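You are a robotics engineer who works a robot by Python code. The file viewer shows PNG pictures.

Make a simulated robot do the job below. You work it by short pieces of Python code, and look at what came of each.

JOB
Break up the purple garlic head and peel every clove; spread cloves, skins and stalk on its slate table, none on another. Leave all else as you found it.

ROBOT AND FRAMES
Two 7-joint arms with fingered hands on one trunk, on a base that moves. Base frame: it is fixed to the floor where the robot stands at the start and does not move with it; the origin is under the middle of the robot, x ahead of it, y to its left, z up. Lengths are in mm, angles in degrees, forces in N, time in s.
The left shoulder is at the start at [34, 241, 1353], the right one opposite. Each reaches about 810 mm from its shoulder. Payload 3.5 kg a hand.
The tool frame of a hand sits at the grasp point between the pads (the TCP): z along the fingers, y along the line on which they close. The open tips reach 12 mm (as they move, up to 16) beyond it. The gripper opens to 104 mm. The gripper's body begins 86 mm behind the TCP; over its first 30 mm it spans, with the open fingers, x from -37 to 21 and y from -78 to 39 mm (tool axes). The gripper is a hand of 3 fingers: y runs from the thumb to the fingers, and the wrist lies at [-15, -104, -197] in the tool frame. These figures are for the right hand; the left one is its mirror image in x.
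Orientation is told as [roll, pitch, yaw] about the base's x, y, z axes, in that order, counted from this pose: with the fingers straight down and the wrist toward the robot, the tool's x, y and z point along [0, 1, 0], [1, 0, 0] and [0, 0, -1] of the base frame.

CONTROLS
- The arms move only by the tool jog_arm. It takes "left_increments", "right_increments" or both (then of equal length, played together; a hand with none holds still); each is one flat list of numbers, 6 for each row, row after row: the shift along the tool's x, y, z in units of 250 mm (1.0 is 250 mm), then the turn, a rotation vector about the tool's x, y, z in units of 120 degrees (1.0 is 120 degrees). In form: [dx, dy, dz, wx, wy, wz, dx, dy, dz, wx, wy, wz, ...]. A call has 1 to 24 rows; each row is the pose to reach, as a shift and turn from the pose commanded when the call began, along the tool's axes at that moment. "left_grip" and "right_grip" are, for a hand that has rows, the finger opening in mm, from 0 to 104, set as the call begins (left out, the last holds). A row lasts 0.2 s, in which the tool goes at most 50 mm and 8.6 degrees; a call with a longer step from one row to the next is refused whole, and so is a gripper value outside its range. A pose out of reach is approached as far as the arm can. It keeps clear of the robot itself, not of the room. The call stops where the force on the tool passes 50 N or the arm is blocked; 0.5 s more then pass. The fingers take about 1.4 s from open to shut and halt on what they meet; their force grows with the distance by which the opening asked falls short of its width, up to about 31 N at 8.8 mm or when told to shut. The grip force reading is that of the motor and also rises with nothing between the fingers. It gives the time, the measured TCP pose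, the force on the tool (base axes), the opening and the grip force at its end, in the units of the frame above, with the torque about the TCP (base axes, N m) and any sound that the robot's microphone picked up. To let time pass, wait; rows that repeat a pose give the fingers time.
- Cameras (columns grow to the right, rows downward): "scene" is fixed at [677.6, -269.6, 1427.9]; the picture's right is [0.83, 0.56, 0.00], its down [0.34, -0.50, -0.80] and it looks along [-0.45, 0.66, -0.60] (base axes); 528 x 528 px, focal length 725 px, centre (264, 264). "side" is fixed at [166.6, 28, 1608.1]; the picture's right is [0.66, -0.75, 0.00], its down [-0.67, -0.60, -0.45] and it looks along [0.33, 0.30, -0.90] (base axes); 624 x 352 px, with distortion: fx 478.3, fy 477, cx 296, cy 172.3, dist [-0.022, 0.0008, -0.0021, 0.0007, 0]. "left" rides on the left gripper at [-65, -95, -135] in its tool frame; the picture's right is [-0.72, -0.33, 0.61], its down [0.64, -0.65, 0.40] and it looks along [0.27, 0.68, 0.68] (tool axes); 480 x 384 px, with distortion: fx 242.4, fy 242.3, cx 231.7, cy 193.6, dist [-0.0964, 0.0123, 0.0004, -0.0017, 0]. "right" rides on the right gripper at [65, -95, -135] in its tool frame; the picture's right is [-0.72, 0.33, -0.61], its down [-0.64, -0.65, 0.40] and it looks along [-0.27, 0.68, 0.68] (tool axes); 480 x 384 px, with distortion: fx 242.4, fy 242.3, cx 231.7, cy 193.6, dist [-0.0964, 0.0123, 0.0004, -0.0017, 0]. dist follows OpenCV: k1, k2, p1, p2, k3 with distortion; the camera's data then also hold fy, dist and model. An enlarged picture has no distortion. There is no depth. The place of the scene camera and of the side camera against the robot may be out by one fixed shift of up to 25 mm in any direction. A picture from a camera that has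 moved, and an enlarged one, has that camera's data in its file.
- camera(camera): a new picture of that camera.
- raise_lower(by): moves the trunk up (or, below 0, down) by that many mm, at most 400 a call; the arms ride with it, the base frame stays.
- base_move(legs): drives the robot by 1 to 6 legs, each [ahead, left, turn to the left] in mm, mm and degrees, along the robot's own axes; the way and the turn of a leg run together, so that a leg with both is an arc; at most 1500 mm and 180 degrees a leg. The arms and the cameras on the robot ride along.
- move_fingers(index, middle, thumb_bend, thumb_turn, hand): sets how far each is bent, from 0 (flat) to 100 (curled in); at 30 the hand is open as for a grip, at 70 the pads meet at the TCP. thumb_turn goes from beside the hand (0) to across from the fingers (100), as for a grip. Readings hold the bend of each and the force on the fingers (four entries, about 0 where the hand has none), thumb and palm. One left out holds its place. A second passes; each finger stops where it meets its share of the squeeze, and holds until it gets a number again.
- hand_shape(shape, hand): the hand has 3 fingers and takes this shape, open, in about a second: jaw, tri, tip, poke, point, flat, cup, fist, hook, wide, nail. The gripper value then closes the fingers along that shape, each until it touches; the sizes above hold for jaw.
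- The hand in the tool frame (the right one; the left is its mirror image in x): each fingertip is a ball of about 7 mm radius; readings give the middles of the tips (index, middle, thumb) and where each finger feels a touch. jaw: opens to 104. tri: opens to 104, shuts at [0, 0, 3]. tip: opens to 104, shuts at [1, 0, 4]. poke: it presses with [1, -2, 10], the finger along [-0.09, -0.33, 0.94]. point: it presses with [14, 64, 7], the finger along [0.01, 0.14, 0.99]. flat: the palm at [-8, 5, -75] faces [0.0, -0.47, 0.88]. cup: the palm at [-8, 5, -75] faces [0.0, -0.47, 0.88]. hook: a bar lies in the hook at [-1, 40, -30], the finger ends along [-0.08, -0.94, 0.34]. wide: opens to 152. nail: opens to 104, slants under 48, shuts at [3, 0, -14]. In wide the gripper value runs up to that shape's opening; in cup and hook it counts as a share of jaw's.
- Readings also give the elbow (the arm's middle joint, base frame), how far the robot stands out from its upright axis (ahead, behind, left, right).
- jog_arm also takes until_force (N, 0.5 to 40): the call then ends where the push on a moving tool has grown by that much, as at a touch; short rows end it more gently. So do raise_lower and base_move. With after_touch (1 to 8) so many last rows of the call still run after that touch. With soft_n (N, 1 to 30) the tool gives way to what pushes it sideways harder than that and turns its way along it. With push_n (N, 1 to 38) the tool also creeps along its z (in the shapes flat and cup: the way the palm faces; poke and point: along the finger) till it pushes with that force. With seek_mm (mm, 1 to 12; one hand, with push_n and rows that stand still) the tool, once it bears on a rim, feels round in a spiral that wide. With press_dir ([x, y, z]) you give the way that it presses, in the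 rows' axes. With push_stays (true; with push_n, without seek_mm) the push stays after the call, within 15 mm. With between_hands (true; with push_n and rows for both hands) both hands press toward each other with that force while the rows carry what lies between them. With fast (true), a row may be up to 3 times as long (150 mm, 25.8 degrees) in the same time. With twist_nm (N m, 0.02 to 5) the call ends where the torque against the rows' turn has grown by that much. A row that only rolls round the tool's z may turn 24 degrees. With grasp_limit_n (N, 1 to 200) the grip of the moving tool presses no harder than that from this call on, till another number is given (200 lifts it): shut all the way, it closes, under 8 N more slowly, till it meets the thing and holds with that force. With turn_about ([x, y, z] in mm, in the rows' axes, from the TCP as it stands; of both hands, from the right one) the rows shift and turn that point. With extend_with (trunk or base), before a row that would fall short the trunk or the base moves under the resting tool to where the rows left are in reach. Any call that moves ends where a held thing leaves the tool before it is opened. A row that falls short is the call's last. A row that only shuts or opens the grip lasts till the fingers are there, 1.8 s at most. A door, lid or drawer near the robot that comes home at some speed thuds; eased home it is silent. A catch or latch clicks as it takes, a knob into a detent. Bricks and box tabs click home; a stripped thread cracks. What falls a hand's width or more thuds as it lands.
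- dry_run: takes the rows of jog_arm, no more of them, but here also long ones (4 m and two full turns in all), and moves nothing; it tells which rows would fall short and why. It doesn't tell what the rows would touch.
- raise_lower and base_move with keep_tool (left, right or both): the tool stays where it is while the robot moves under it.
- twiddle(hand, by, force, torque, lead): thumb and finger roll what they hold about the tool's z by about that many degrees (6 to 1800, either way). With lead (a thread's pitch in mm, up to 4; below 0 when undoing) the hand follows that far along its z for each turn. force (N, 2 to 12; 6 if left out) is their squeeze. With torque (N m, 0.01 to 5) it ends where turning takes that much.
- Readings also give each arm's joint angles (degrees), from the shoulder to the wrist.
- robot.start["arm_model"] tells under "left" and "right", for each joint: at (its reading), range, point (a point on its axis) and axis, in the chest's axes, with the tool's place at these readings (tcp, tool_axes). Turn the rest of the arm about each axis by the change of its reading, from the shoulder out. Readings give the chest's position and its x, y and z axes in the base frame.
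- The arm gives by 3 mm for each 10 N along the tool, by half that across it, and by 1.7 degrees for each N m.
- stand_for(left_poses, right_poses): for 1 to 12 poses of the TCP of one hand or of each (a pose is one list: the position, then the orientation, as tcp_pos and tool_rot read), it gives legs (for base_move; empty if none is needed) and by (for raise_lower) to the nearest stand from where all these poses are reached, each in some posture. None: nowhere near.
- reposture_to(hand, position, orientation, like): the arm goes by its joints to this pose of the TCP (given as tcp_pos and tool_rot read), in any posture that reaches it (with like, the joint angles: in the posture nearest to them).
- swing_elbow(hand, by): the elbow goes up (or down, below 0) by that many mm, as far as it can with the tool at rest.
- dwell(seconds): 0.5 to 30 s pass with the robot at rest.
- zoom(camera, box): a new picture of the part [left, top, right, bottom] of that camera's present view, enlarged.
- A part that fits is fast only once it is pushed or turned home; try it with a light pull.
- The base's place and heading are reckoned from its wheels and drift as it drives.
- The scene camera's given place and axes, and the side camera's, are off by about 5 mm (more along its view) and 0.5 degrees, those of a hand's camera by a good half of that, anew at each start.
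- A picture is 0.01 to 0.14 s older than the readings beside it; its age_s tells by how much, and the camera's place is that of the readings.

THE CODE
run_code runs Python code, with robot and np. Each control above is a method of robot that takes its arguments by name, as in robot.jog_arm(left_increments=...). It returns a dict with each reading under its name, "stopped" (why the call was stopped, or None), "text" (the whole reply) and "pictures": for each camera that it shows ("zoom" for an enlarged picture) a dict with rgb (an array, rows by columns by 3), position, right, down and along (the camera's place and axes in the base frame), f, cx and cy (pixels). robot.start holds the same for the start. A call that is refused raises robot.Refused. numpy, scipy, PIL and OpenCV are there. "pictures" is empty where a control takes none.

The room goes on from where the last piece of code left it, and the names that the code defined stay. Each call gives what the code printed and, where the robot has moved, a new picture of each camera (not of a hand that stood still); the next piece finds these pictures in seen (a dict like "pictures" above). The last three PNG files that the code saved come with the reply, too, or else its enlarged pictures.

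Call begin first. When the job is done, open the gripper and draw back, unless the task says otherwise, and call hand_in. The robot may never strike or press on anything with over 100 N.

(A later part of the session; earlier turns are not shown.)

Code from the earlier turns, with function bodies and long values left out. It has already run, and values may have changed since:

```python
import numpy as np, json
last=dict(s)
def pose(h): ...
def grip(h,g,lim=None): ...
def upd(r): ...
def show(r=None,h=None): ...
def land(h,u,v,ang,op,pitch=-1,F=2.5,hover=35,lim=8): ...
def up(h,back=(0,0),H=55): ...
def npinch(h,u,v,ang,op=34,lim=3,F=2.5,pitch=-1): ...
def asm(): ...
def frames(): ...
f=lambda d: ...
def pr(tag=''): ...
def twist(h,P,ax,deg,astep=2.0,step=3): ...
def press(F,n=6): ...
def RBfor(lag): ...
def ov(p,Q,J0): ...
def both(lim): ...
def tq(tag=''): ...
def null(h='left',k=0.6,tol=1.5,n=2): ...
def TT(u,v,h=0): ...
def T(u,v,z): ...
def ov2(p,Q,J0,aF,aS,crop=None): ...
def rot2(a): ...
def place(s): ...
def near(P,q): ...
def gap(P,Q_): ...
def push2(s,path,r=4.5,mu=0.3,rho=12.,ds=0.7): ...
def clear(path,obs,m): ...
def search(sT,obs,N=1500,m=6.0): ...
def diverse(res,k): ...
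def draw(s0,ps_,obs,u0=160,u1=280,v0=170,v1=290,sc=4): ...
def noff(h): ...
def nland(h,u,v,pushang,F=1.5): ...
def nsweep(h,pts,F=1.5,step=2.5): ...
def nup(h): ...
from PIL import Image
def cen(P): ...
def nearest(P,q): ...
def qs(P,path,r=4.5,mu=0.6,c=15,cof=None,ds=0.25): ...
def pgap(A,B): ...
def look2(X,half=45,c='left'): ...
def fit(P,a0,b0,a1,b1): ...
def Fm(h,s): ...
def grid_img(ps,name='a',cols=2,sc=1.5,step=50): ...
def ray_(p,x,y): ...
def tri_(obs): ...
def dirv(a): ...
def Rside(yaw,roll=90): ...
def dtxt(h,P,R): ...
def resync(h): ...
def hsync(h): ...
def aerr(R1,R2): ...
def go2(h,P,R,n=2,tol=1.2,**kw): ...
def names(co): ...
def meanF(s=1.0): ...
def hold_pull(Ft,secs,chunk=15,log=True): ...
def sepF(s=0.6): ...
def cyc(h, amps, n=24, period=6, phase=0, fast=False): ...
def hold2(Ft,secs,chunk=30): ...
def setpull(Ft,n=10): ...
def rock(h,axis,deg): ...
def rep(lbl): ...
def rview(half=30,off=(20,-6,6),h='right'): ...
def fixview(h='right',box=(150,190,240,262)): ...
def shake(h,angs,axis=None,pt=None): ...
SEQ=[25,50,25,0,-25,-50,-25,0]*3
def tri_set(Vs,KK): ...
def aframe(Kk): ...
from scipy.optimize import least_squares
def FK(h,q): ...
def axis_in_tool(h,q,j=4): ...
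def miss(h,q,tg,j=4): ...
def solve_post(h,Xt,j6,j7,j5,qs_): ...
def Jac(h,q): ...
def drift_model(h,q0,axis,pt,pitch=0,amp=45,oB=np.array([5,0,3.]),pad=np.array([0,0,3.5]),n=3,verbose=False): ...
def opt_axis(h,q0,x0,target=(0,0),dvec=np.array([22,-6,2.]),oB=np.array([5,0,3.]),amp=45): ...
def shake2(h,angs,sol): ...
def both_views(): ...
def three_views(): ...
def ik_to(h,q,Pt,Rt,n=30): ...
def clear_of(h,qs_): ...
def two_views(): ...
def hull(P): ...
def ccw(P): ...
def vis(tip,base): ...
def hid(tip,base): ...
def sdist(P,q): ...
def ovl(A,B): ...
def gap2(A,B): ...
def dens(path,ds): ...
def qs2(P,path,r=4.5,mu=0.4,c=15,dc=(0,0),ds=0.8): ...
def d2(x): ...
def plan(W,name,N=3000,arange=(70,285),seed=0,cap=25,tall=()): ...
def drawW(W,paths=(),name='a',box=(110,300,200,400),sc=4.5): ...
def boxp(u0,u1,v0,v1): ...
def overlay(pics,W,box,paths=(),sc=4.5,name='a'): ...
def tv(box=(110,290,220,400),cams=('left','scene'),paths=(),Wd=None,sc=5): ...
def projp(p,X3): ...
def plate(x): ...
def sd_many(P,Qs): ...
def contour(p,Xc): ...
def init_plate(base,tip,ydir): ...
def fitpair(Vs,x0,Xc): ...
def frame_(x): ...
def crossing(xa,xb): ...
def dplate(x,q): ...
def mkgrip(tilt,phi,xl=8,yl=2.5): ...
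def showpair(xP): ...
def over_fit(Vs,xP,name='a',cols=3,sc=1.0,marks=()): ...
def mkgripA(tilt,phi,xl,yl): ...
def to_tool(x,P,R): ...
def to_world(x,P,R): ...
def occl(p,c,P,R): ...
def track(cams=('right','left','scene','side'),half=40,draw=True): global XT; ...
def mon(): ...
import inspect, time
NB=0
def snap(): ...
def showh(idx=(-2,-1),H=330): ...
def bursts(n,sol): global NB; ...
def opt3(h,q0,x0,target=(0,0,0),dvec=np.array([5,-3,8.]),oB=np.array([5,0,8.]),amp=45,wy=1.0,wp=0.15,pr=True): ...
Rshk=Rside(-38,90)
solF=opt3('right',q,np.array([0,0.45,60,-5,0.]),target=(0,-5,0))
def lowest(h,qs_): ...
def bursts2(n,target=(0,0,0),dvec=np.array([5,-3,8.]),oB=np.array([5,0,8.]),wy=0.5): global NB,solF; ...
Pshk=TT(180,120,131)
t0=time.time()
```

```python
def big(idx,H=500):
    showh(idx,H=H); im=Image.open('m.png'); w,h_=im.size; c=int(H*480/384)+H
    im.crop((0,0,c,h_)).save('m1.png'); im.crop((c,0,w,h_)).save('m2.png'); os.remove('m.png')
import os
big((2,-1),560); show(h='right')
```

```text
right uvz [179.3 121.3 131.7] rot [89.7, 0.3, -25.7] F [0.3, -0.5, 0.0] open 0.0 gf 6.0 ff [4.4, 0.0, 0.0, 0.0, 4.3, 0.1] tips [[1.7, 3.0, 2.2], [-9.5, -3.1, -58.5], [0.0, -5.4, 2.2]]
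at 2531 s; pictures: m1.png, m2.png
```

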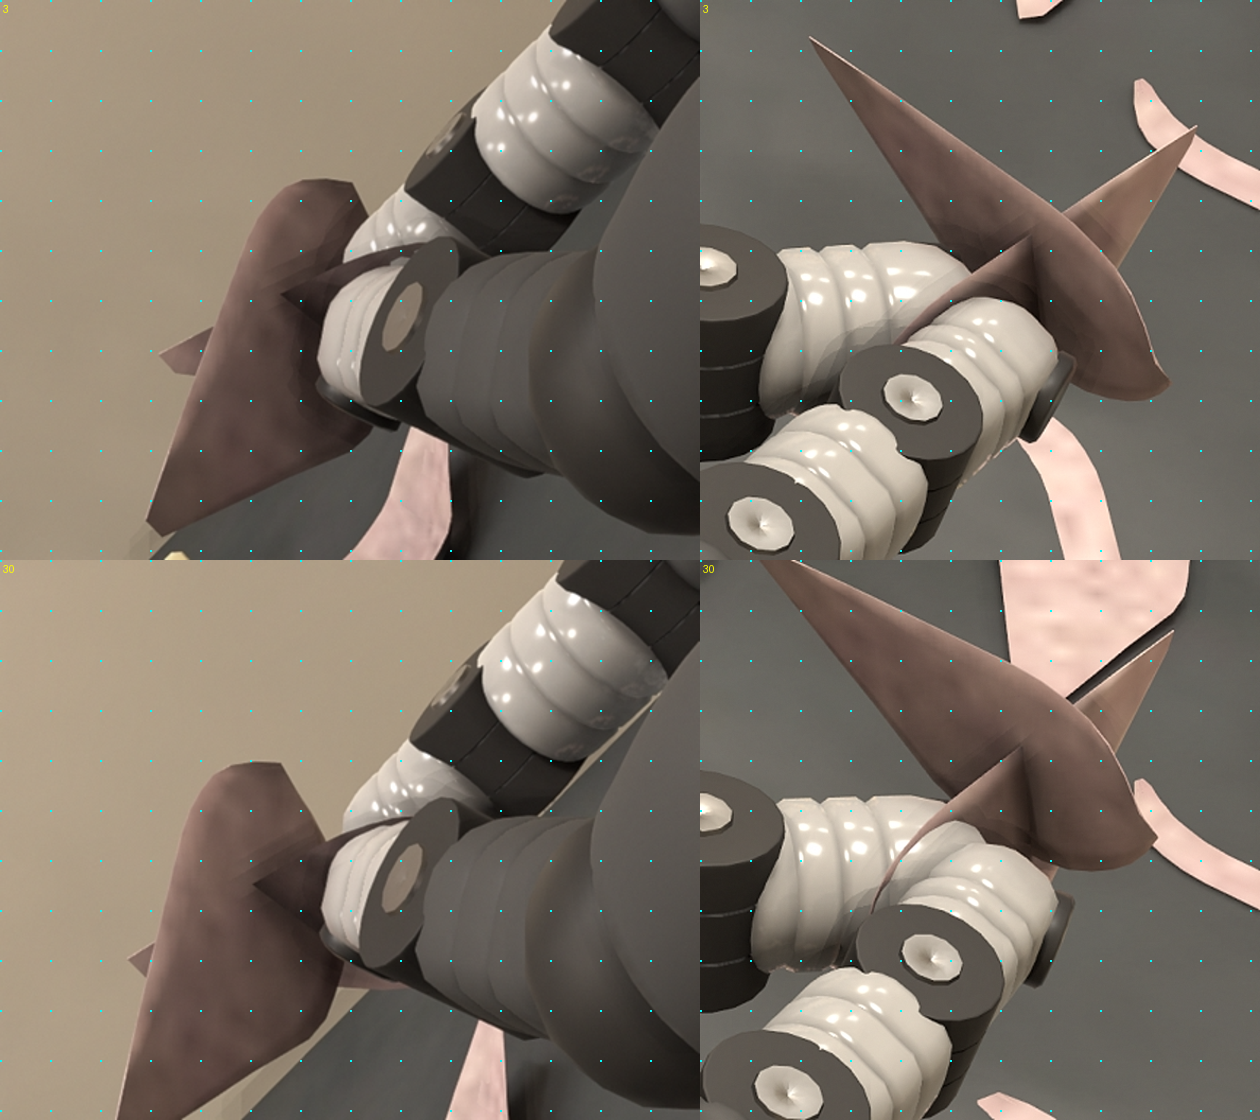

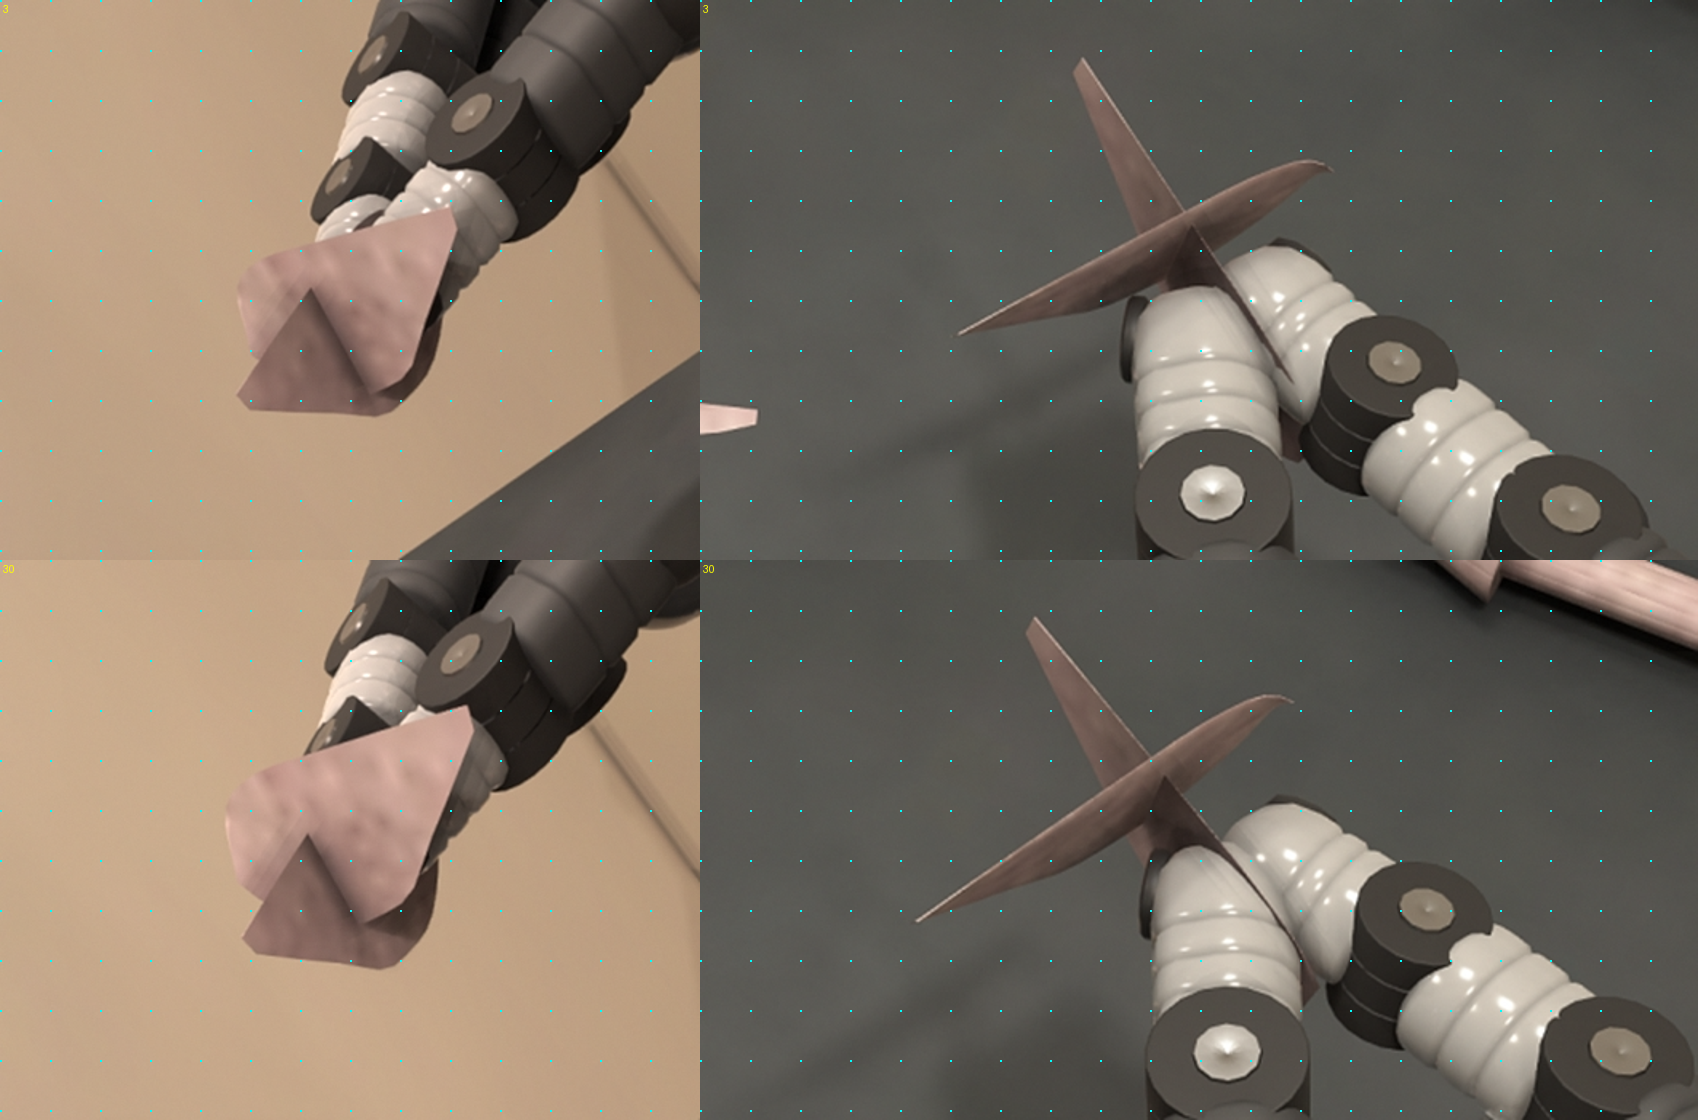

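```python
t0=time.time(); bursts2(12,target=(0,12,-1),dvec=np.array([9,-6,11.])); snap(); showh((2,-2,-1)); print(time.time()-t0)
```

```text
axis [-0.06  0.43  0.9 ] pt [  2. -28.   0.] pitch 12 drift [32. -9. 11.] qd [0.08 0.26 0.2  0.14 1.45 0.25 0.55] lock [ 9. -9.  5.] cost 7
[-11.  16. -30. 102. 113.  16.  35.] [179. 130. 104.] lowest 23 wrist [-32.  55. 114.] elbow [-265.  -86.  179.]
[-12.  24. -26. 110.  54.  15.   1.] [166. 122. 153.] lowest 106 wrist [-26.   9. 143.] elbow [-266. -127.  192.]
too low 23.150084114378615
5.11474609375
at 2531 s; pictures: m.png
```

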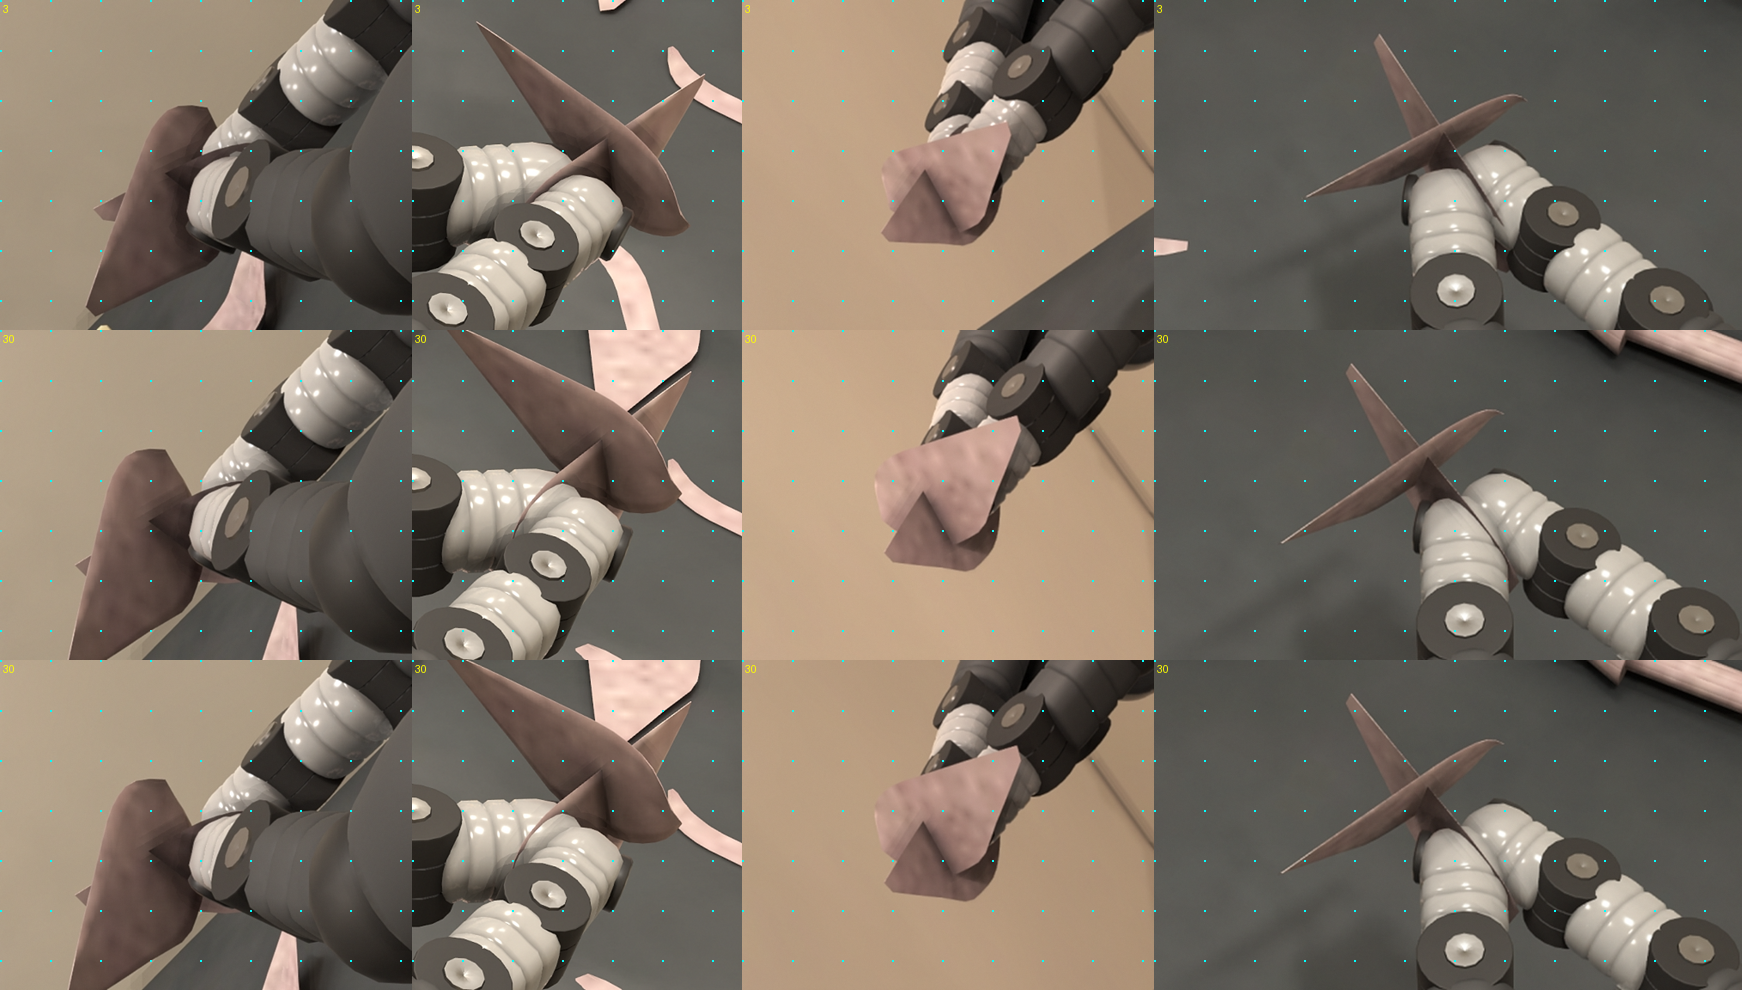

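```python
def opt3(h,q0,x0,target=(0,0,0),dvec=np.array([5,-3,8.]),oB=np.array([5,0,8.]),amp=45,wy=1.0,wp=0.15,pr=True,n=4):
    def unpack(x):
        a_=np.array([x[0],x[1],1.]); a_/=np.linalg.norm(a_); return a_,np.array([x[2],x[3],0.]),x[4]
    def res_(x):
        a_,pt,pi_=unpack(x); dm,qd,qs_=drift_model(h,q0,a_,pt,pi_,amp=amp,oB=oB,n=n)
        return np.r_[dm[0]-target[0],dm[2]-target[2],wy*(dm[1]-target[1]),6*qd[:4],np.maximum(qd[4:]-0.75,0)*30,0.05*x[2],0.05*x[3],wp*x[4]]
    s_=least_squares(res_,x0,x_scale=[0.1,0.1,20,20,20],max_nfev=20)
    a_,pt,pi_=unpack(s_.x); dm,qd,qs_=drift_model(h,q0,a_,pt,pi_,amp=amp,oB=oB,n=7)
    dl=dvec-a_*(dvec@a_)
    if pr: print('axis',a_.round(2),'pt',pt.round(),'pitch',round(pi_),'drift',dm.round(),'qd',qd.round(2),'lock',dl.round(),'cost',round(s_.cost))
    return a_,pt,pi_,s_.x,dm
qn=np.array(last['right_joint angles']); t0=time.time()
for (yaw,roll,hh) in [(-38,90,131),(-25,90,125),(-15,90,120),(-38,97,135),(-40,60,90),(-60,60,80),(-60,45,70),(-75,45,70)]:
    q=ik_to('right',qn,TT(180,120,hh),Rside(yaw,roll)); print((yaw,roll,hh),q.round())
    s=opt3('right',q,np.array([0,0.42,30,-15,0.]),target=(0,10,0),dvec=np.array([9,-6,11.]),wy=0.6)
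    clear_of('right',drift_model('right',q,*s[:3],amp=50,n=5)[2])
print(time.time()-t0)
```

```text
(-38, 90, 131) [-10.  19. -28. 103.  73.  17.  29.]
axis [-0.04  0.38  0.92] pt [-51.  16.   0.] pitch -38 drift [30.  1. 33.] qd [0.27 0.75 0.53 0.31 2.84 0.63 1.27] lock [ 9. -9.  4.] cost 729
[-14.  32. -28. 109. 124.  16.  37.] [166.  53. 108.] lowest 31 wrist [-43. -24. 130.] elbow [-272. -164.  211.]
[  0.  19. -39.  89.  46.  30.  10.] [192. 165. 100.] lowest 50 wrist [-0. 53. 78.] elbow [-212.  -99.  179.]
(-25, 90, 125) [  2.  36. -43.  98.  65.  21.  53.]
axis [0.05 0.45 0.89] pt [37. 12.  0.] pitch 2 drift [ 0. 11. -1.] qd [0.14 0.09 0.19 0.18 0.73 0.34 0.56] lock [ 9. -9.  4.] cost 4
[ -3.  33. -38. 106.  93.   7.  69.] [165. 139. 146.] lowest 60 wrist [-13.   5. 136.] elbow [-224. -166.  207.]
[  4.  37. -41.  95.  45.  28.  26.] [198.  94. 130.] lowest 81 wrist [ 23. -44. 112.] elbow [-193. -185.  220.]
(-15, 90, 120) [ 16.  43. -59.  93.  55.  26.  74.]
axis [0.04 0.43 0.9 ] pt [ 80. -47.   0.] pitch 22 drift [ 1. 12.  1.] qd [0.19 0.17 0.23 0.26 0.52 0.3  0.61] lock [ 9. -9.  4.] cost 21
[  9.  38. -59. 101.  76.  15.  91.] [133. 185. 117.] lowest 32 wrist [-20.  22. 112.] elbow [-178. -182.  221.]
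[ 16.  51. -50.  98.  40.  29.  45.] [202.  73. 181.] lowest 132 wrist [ 57. -96. 161.] elbow [-156. -238.  274.]
(-38, 97, 135) [ -5.  24. -37.  97.  65.  29.  45.]
axis [0.01 0.42 0.91] pt [27. 16.  0.] pitch 1 drift [ 0. 10. -0.] qd [0.11 0.07 0.13 0.21 0.69 0.31 0.56] lock [ 9. -9.  4.] cost 3
[-10.  21. -33. 107.  93.  16.  61.] [172. 132. 157.] lowest 65 wrist [-34.  48. 131.] elbow [-260. -109.  185.]
[ -3.  27. -35.  94.  46.  35.  18.] [191.  97. 132.] lowest 75 wrist [-4. -4. 89.] elbow [-225. -139.  194.]
(-40, 60, 90) [-17. -30.   9. 114.  26. -35.  14.]
axis [0.07 0.52 0.85] pt [40. 10.  0.] pitch 4 drift [ 0. 14.  2.] qd [0.08 0.39 0.25 0.09 0.26 0.2  0.56] lock [  8. -10.   5.] cost 11
[-14. -50.  21. 112.  29. -44.  40.] [179. 152. 100.] lowest 45 wrist [-21.  82. 174.] elbow [-253.  207.  268.]
[-15. -12.  -2. 118.  14. -31.  -6.] [191.  92. 107.] lowest 76 wrist [ -4.  33. 200.] elbow [-282.   49.  181.]
(-60, 60, 80) [-20. -48.  11. 108.  18. -12.  10.]
axis [0.08 0.42 0.9 ] pt [47.  1.  0.] pitch -11 drift [ 0. 15.  9.] qd [0.14 0.42 0.33 0.07 0.32 0.27 0.48] lock [ 8. -9.  4.] cost 58
[-17. -68.  24. 109.  27. -23.  31.] [173. 159.  92.] lowest 40 wrist [-30. 156. 186.] elbow [-236.  259.  345.]
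[-18. -30.   3. 111.   3. -12.  -8.] [199.  89.  98.] lowest 65 wrist [-11.  86. 176.] elbow [-283.  135.  216.]
(-60, 45, 70) [ -5. -68.  33. 110.   9. -18. -10.]
axis [0.09 0.51 0.86] pt [9. 0. 0.] pitch -4 drift [ 2. 20. 14.] qd [0.29 0.22 0.43 0.02 0.34 0.12 0.79] lock [  8. -10.   5.] cost 121
[  9. -74.  54. 110.  15. -23.  26.] [178. 128.  72.] lowest 29 wrist [ -9. 140. 193.] elbow [-190.  267.  366.]
[-13. -58.  15. 110.  -7. -16. -35.] [185. 114.  73.] lowest 50 wrist [  6. 138. 204.] elbow [-239.  234.  301.]
(-75, 45, 70) [  1. -73.  40. 103.  41.   3. -40.]
axis [0.02 0.46 0.89] pt [14. 11.  0.] pitch 51 drift [ 4. 13. 11.] qd [0.69 0.12 0.72 0.26 0.72 0.17 0.5 ] lock [ 9. -9.  5.] cost 119
[ 29. -69.  67.  91.  74.   8. -27.] [222. 117.  49.] lowest 7 wrist [ 55. 187. 180.] elbow [-151.  256.  357.]
[-31. -73.   6. 116.  18.  -5. -63.] [144. 118. 101.] lowest 76 wrist [-27. 171. 234.] elbow [-246.  271.  377.]
10.311545372009277
at 2531 s; pictures: none, as the robot has not moved
```

```python
def bursts2(n,target=(0,0,0),dvec=np.array([5,-3,8.]),oB=np.array([5,0,8.]),wy=0.6,minlo=25):
    global NB,solF
    qlast=None
    for i in range(n):
        q=np.array(last['right_joint angles'])
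        if qlast is None or np.abs(q-qlast).max()>3:
            solF=opt3('right',q,solF[3],target=target,dvec=dvec,oB=oB,wy=wy,pr=True); qlast=q
            qs_=drift_model('right',q,*solF[:3],amp=50,n=5)[2]; lo=lowest('right',qs_); print(q,'lowest',round(lo))
            if lo<minlo: print('too low',lo); return False
            if np.abs(solF[4]-target).max()>7: print('poor fit'); return False
        st,dt,ff=shake2('right',SEQ,solF); NB+=1
        if st or min(ff)<2: print('stop',NB,st,ff); return False
        Pm,Rq=pose('right')
        if np.linalg.norm(Pm-Pshk)>5 or aerr(Rq,Rshk)>2.5: go2('right',Pshk,Rshk,n=1)
    go2('right',Pshk,Rshk,n=1)
    print(NB,dt,ff,last['right_joint angles'],last['right_fingertips']); return True
Pshk=TT(180,115,120); Rshk=Rside(-30,96); go2('right',Pshk,Rshk,n=1,step=15,astep=4); snap()
solF=(0,0,0,np.array([0.02,0.46,30,14,0.]))
t0=time.time(); bursts2(10,target=(0,11,-1),dvec=np.array([9,-6,11.])); snap(); showh((2,-2,-1)); print(time.time()-t0)
```

```text
axis [0.   0.41 0.91] pt [ 60. -10.   0.] pitch 4 drift [ 0. 12. -0.] qd [0.17 0.12 0.13 0.28 0.63 0.34 0.58] lock [ 9. -9.  4.] cost 8
[  1.4  32.3 -44.4  93.5  60.7  30.7  57.8] lowest 48
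axis [0.   0.41 0.91] pt [59. -9.  0.] pitch 3 drift [ 0. 12. -0.] qd [0.19 0.12 0.15 0.28 0.61 0.37 0.57] lock [ 9. -9.  4.] cost 8
[ -0.3  31.4 -41.8  94.   57.5  29.1  59.9] lowest 47
40 5.2 [6.7, 6.5] [0.2, 30.8, -42.0, 93.2, 57.1, 29.0, 60.1] [[2.1, 1.4, 3.2], [-9.5, -3.1, -58.5], [-0.9, -5.3, 2.7]]
60.812922954559326
at 2586 s; pictures: scene, right, side, m.png
```

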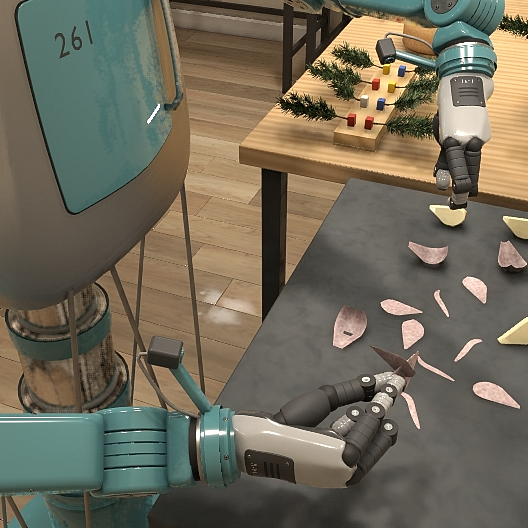

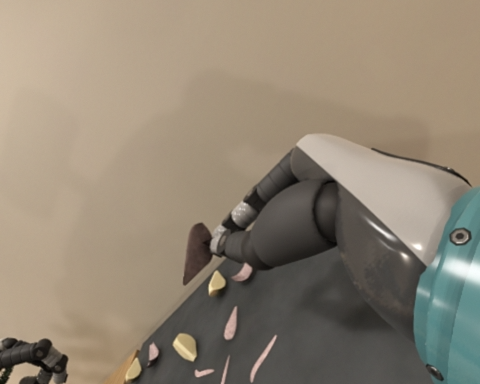

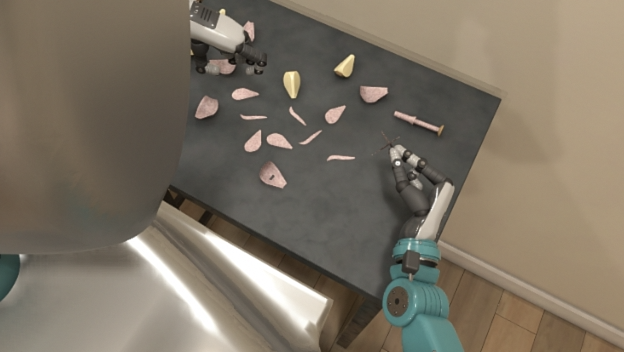

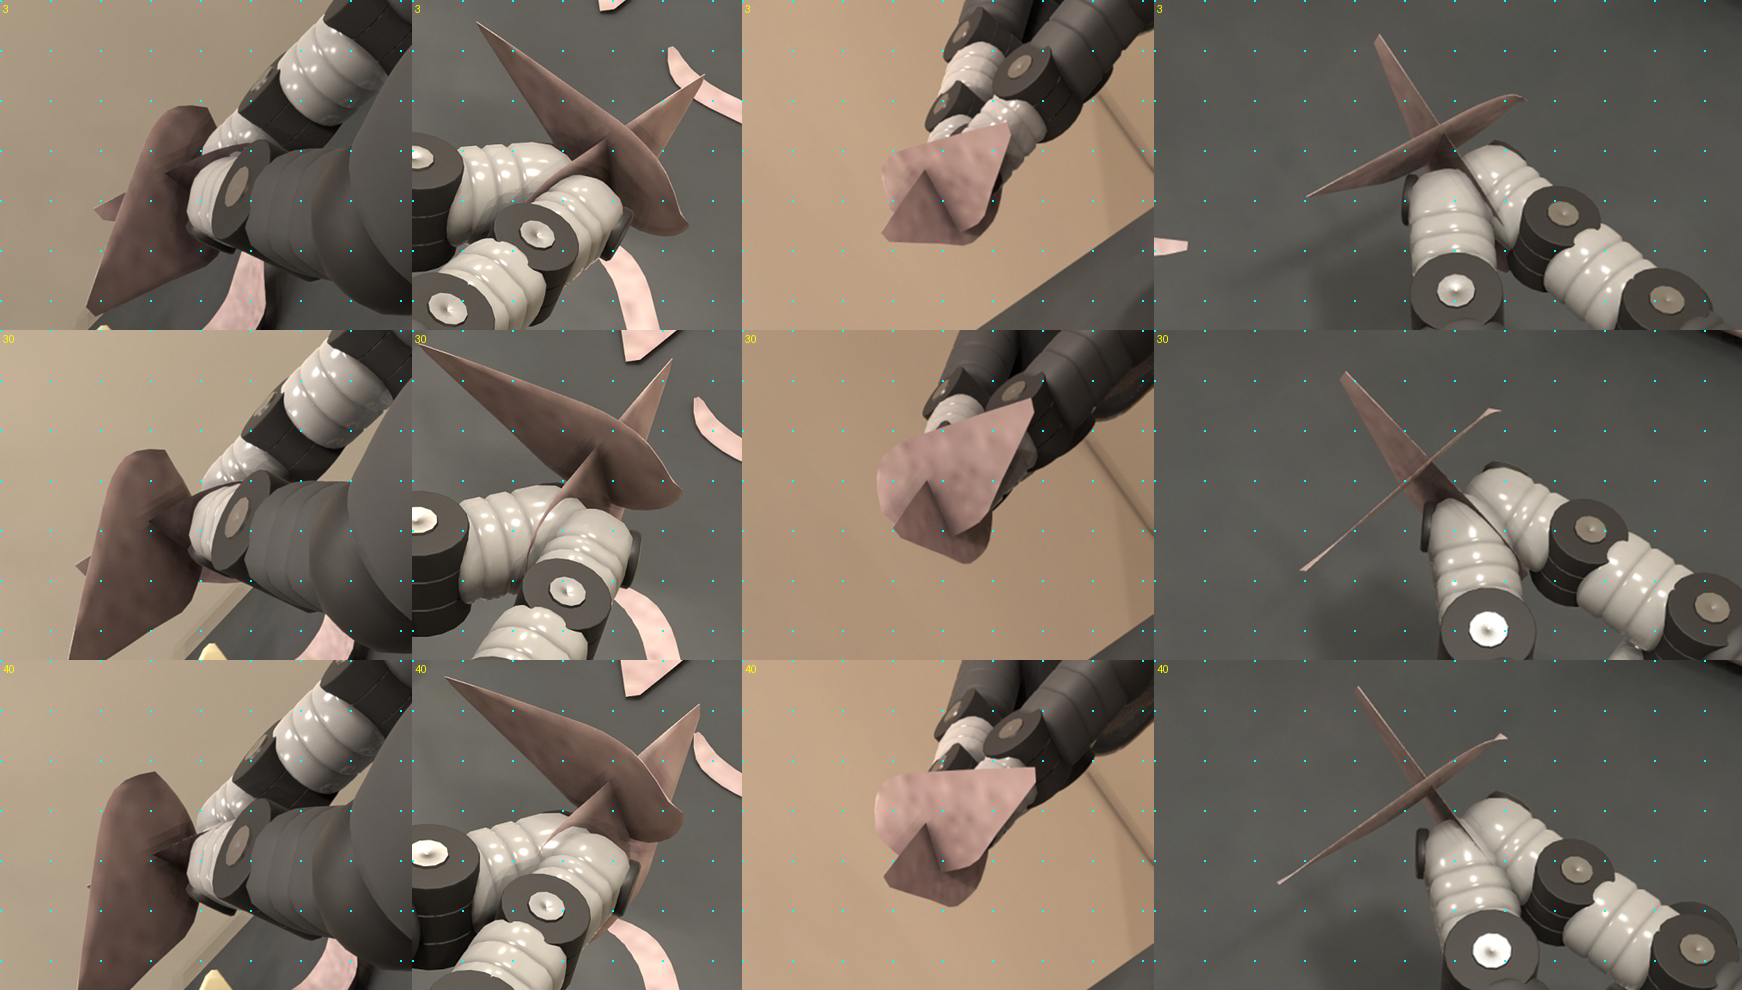

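```python
big((-2,-1),560); show(h='right'); print({k:v for k,v in last.items() if k.startswith('right_') and 'touch' in k or 'bend' in k})
```

```text
right uvz [178.9 117.2 120.2] rot [96.1, -0.3, -17.7] F [0.0, -0.4, -0.4] open 0.0 gf 6.1 ff [6.5, 0.0, 0.0, 0.1, 6.6, 0.1] tips [[2.1, 1.4, 3.2], [-9.5, -3.1, -58.5], [-0.9, -5.3, 2.7]]
{'left_bend': [63.0, 93.0, 41.0, 100.0], 'right_bend': [70.0, 100.0, 70.0, 100.0], 'right_touch': [[0.8, -2.2, 3.6], None, [0.5, -2.9, 2.6]]}
at 2586 s; pictures: m1.png, m2.png
```

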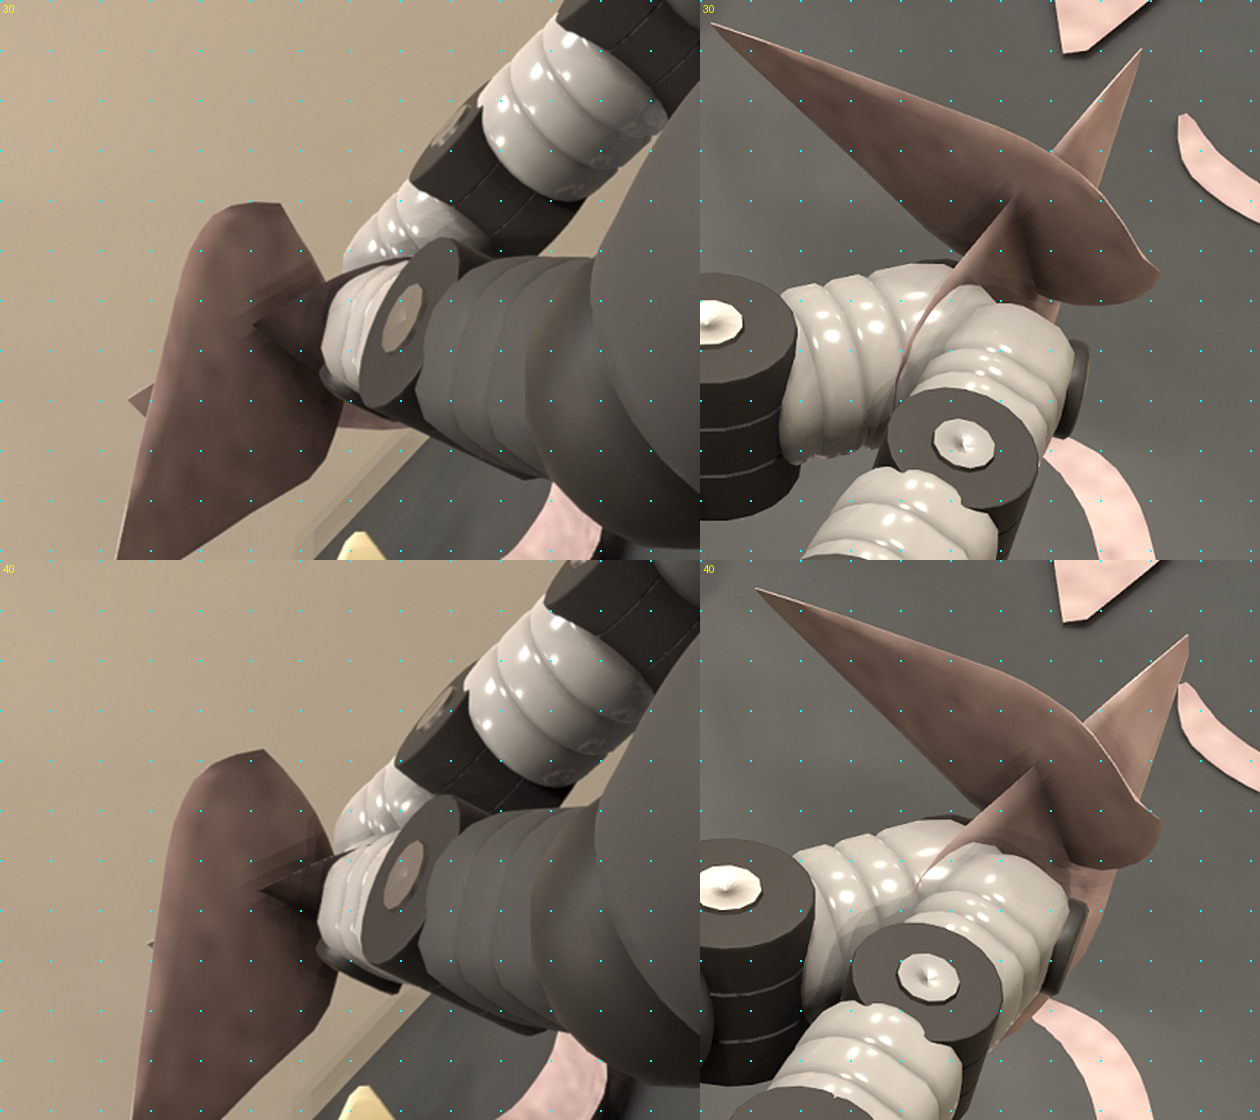

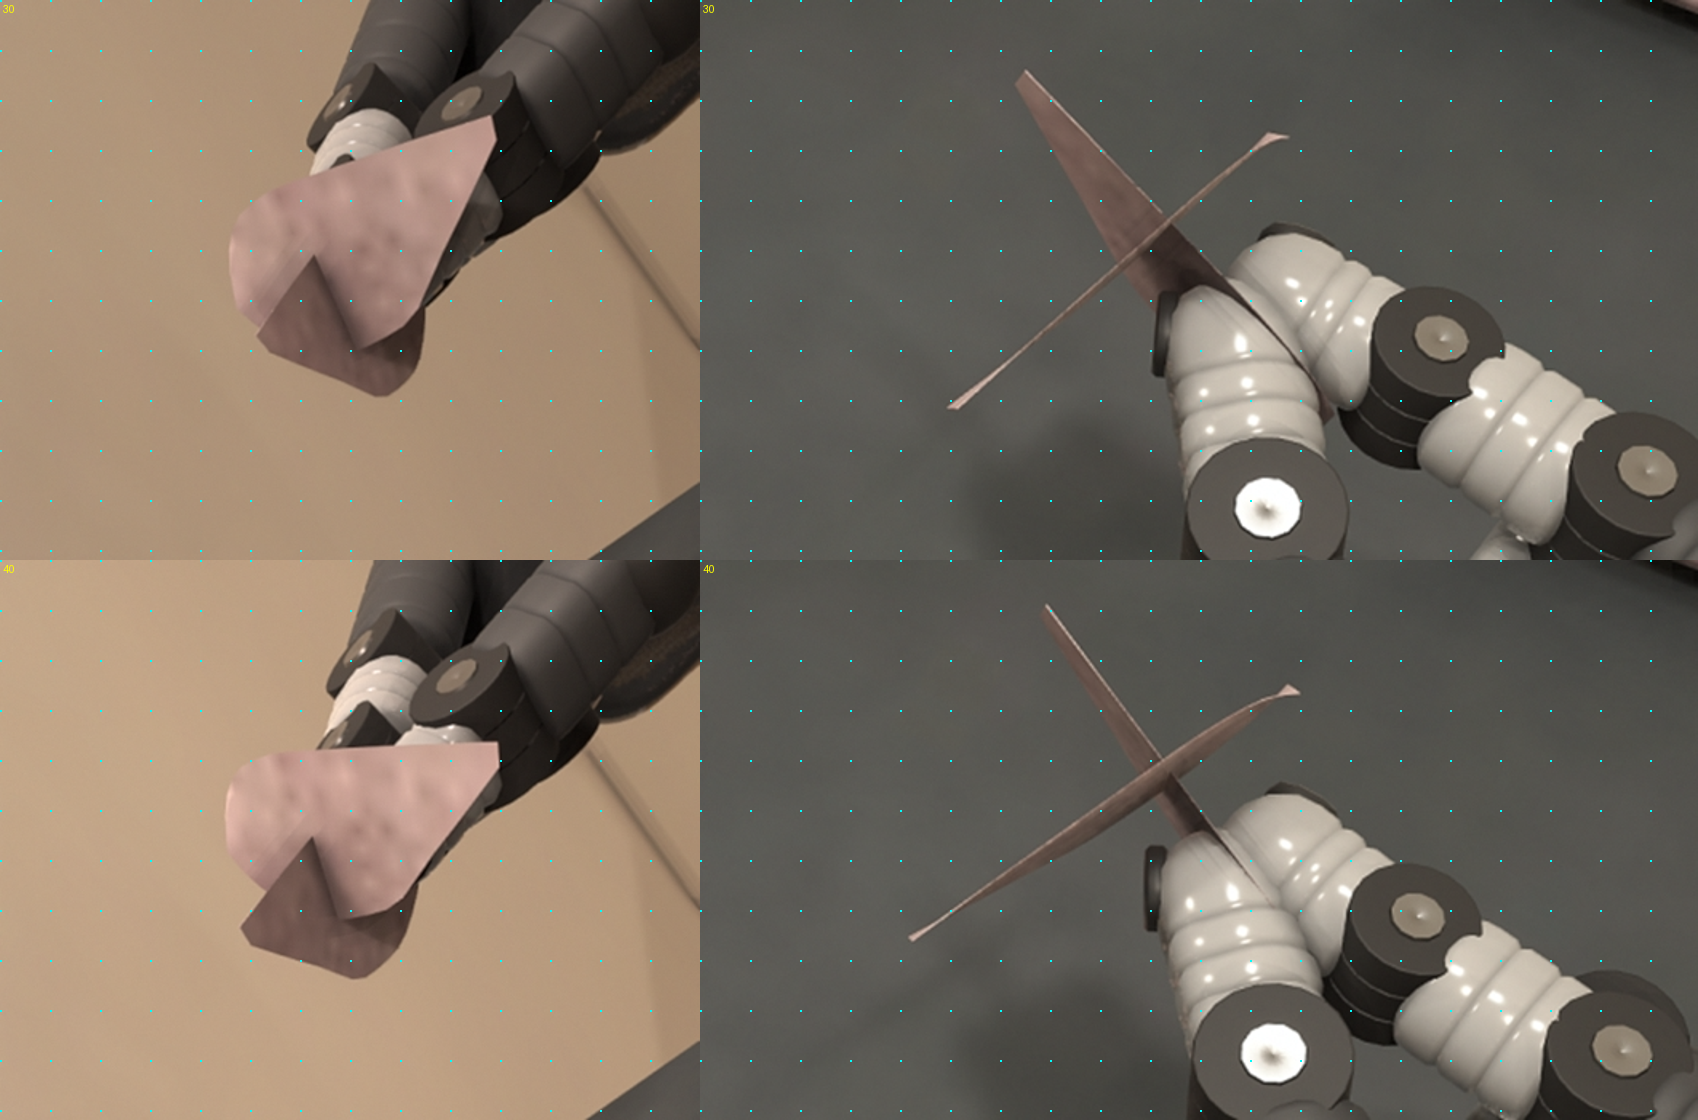

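```python
r=robot.hand_shape(shape='tip',hand='left'); upd(r); hsync('left')
grip('left',0,6); grip('left',0,6); show(h='left'); print(last['left_touch'],last['left_bend'])
grip('left',30,6)
hsync('right'); grip('right',0,3.5); r=robot.dwell(seconds=2); upd(r); show(h='right'); print(last['right_touch'])
snap(); showh((-2,-1))
```

```text
left uvz [172.1 400.2 129.4] rot [-0.2, -9.8, -57.5] F [0.1, -0.5, -0.1] open 6.9 gf 0.1 ff [0.0, 0.0, 0.1, 0.0, 0.0, 0.0] tips [[-1.8, 3.9, 3.5], [9.2, -4.6, -47.2], [0.2, -20.0, 3.3]]
[[-3.9, 23.0, -6.0], None, None] [69.0, 93.0, 61.0, 100.0]
right uvz [178.9 117.2 120.1] rot [96.1, -0.3, -17.7] F [-0.6, -0.6, 0.4] open 0.0 gf 3.4 ff [3.9, 0.1, 0.0, 0.1, 4.0, 0.0] tips [[2.0, 2.2, 4.0], [-8.9, -3.2, -54.2], [0.3, -6.1, 3.0]]
[[1.8, -0.8, 3.2], None, [1.5, -1.8, 2.5]]
at 2597 s; pictures: scene, left, side, m.png
```

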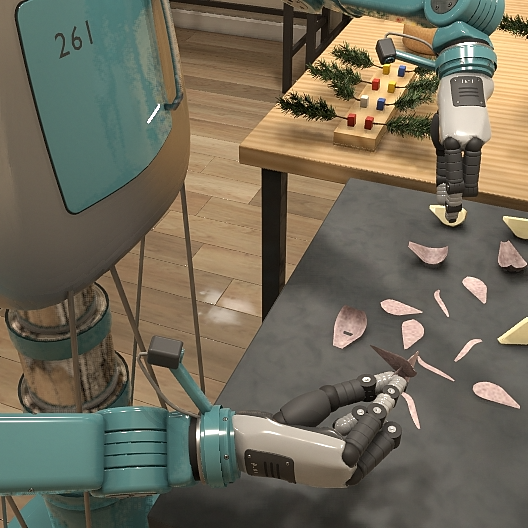

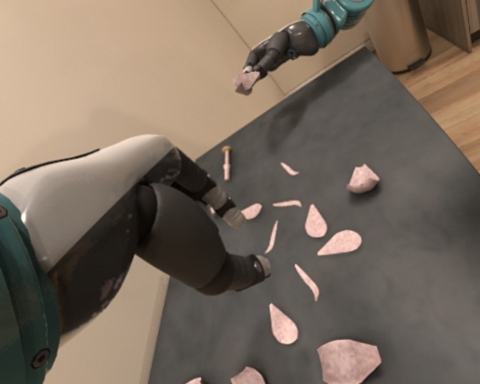

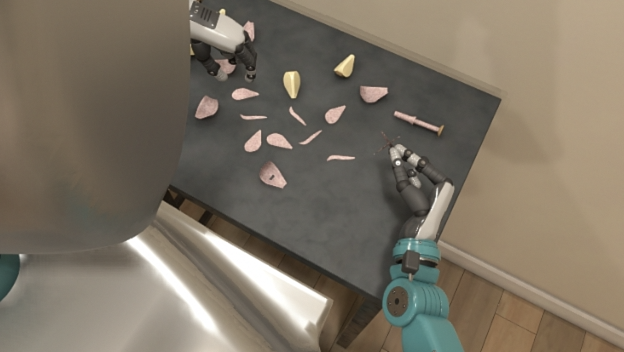

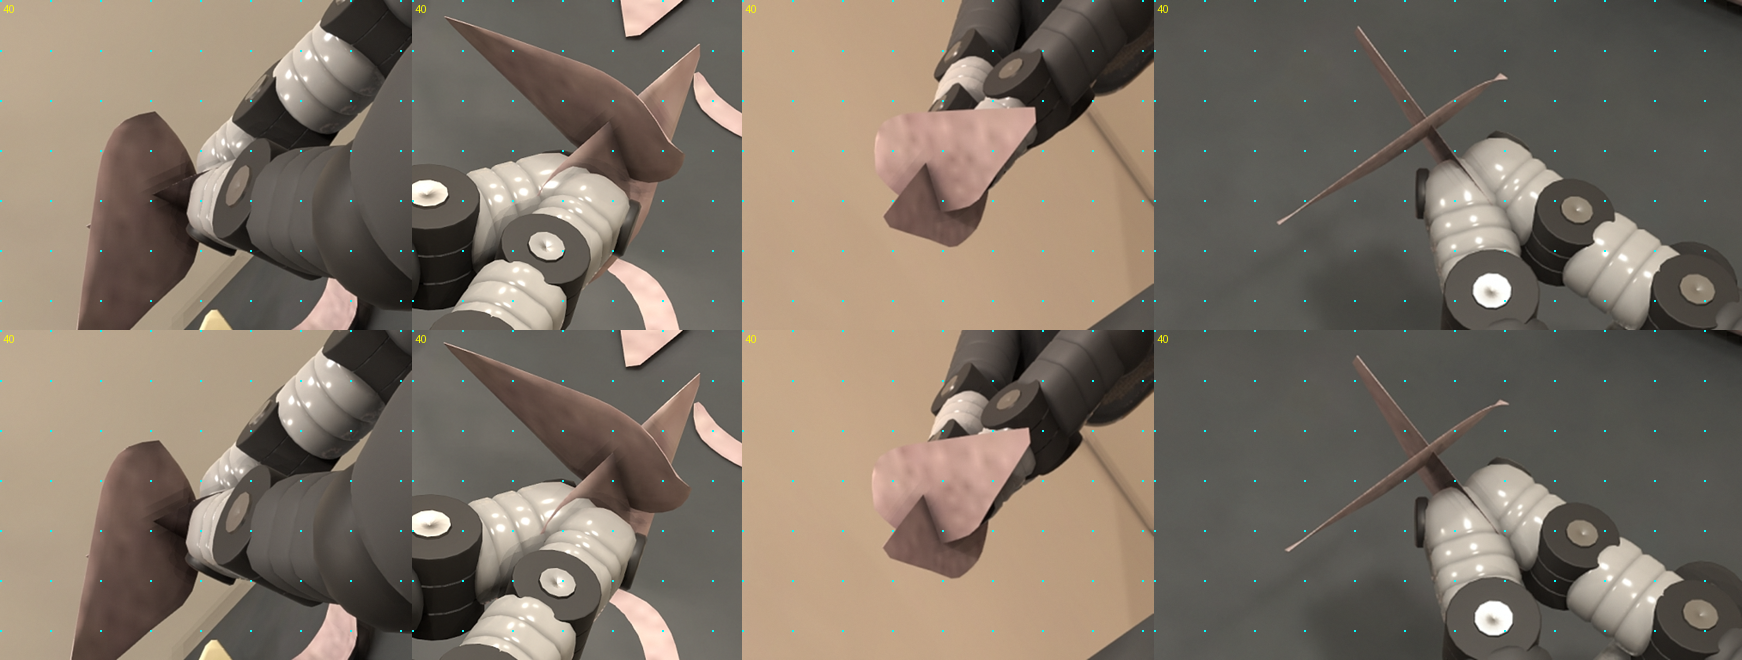

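```python
src=inspect.getsource(bursts2).replace('min(ff)<2','min(ff)<1.2'); exec(src)
hsync('right'); grip('right',0,3.0); r=robot.dwell(seconds=1); upd(r); show(h='right'); snap()
bursts2(8,target=(4,5,-1),dvec=np.array([11,-8,12.])); snap(); showh((-2,-1)); show(h='right')
```

```text
right uvz [178.9 117.2 120.2] rot [96.1, -0.3, -17.7] F [0.3, -0.2, 0.4] open 0.0 gf 3.2 ff [3.0, 0.1, 0.0, 0.1, 3.0, 0.0] tips [[2.0, 2.2, 4.0], [-9.4, -3.3, -53.7], [0.3, -5.6, 2.6]]
axis [-0.    0.42  0.91] pt [ 57. -19.   0.] pitch 9 drift [4. 7. 0.] qd [0.15 0.12 0.16 0.23 0.54 0.32 0.59] lock [ 11. -11.   5.] cost 9
[  0.2  30.8 -42.   93.2  57.1  29.   60.1] lowest 39
48 5.2 [3.5, 3.6] [-0.6, 30.4, -40.7, 93.3, 55.3, 28.1, 61.2] [[1.0, 2.9, 3.9], [-9.4, -3.3, -53.7], [0.5, -5.9, 3.0]]
right uvz [178.5 116.  118.2] rot [95.9, -0.2, -17.6] F [-0.8, 0.5, -0.4] open 0.0 gf 2.7 ff [3.5, 0.1, 0.1, 0.1, 3.5, 0.0] tips [[1.0, 2.9, 3.9], [-9.4, -3.3, -53.7], [0.5, -5.9, 3.0]]
at 2641 s; pictures: scene, side, m.png
```

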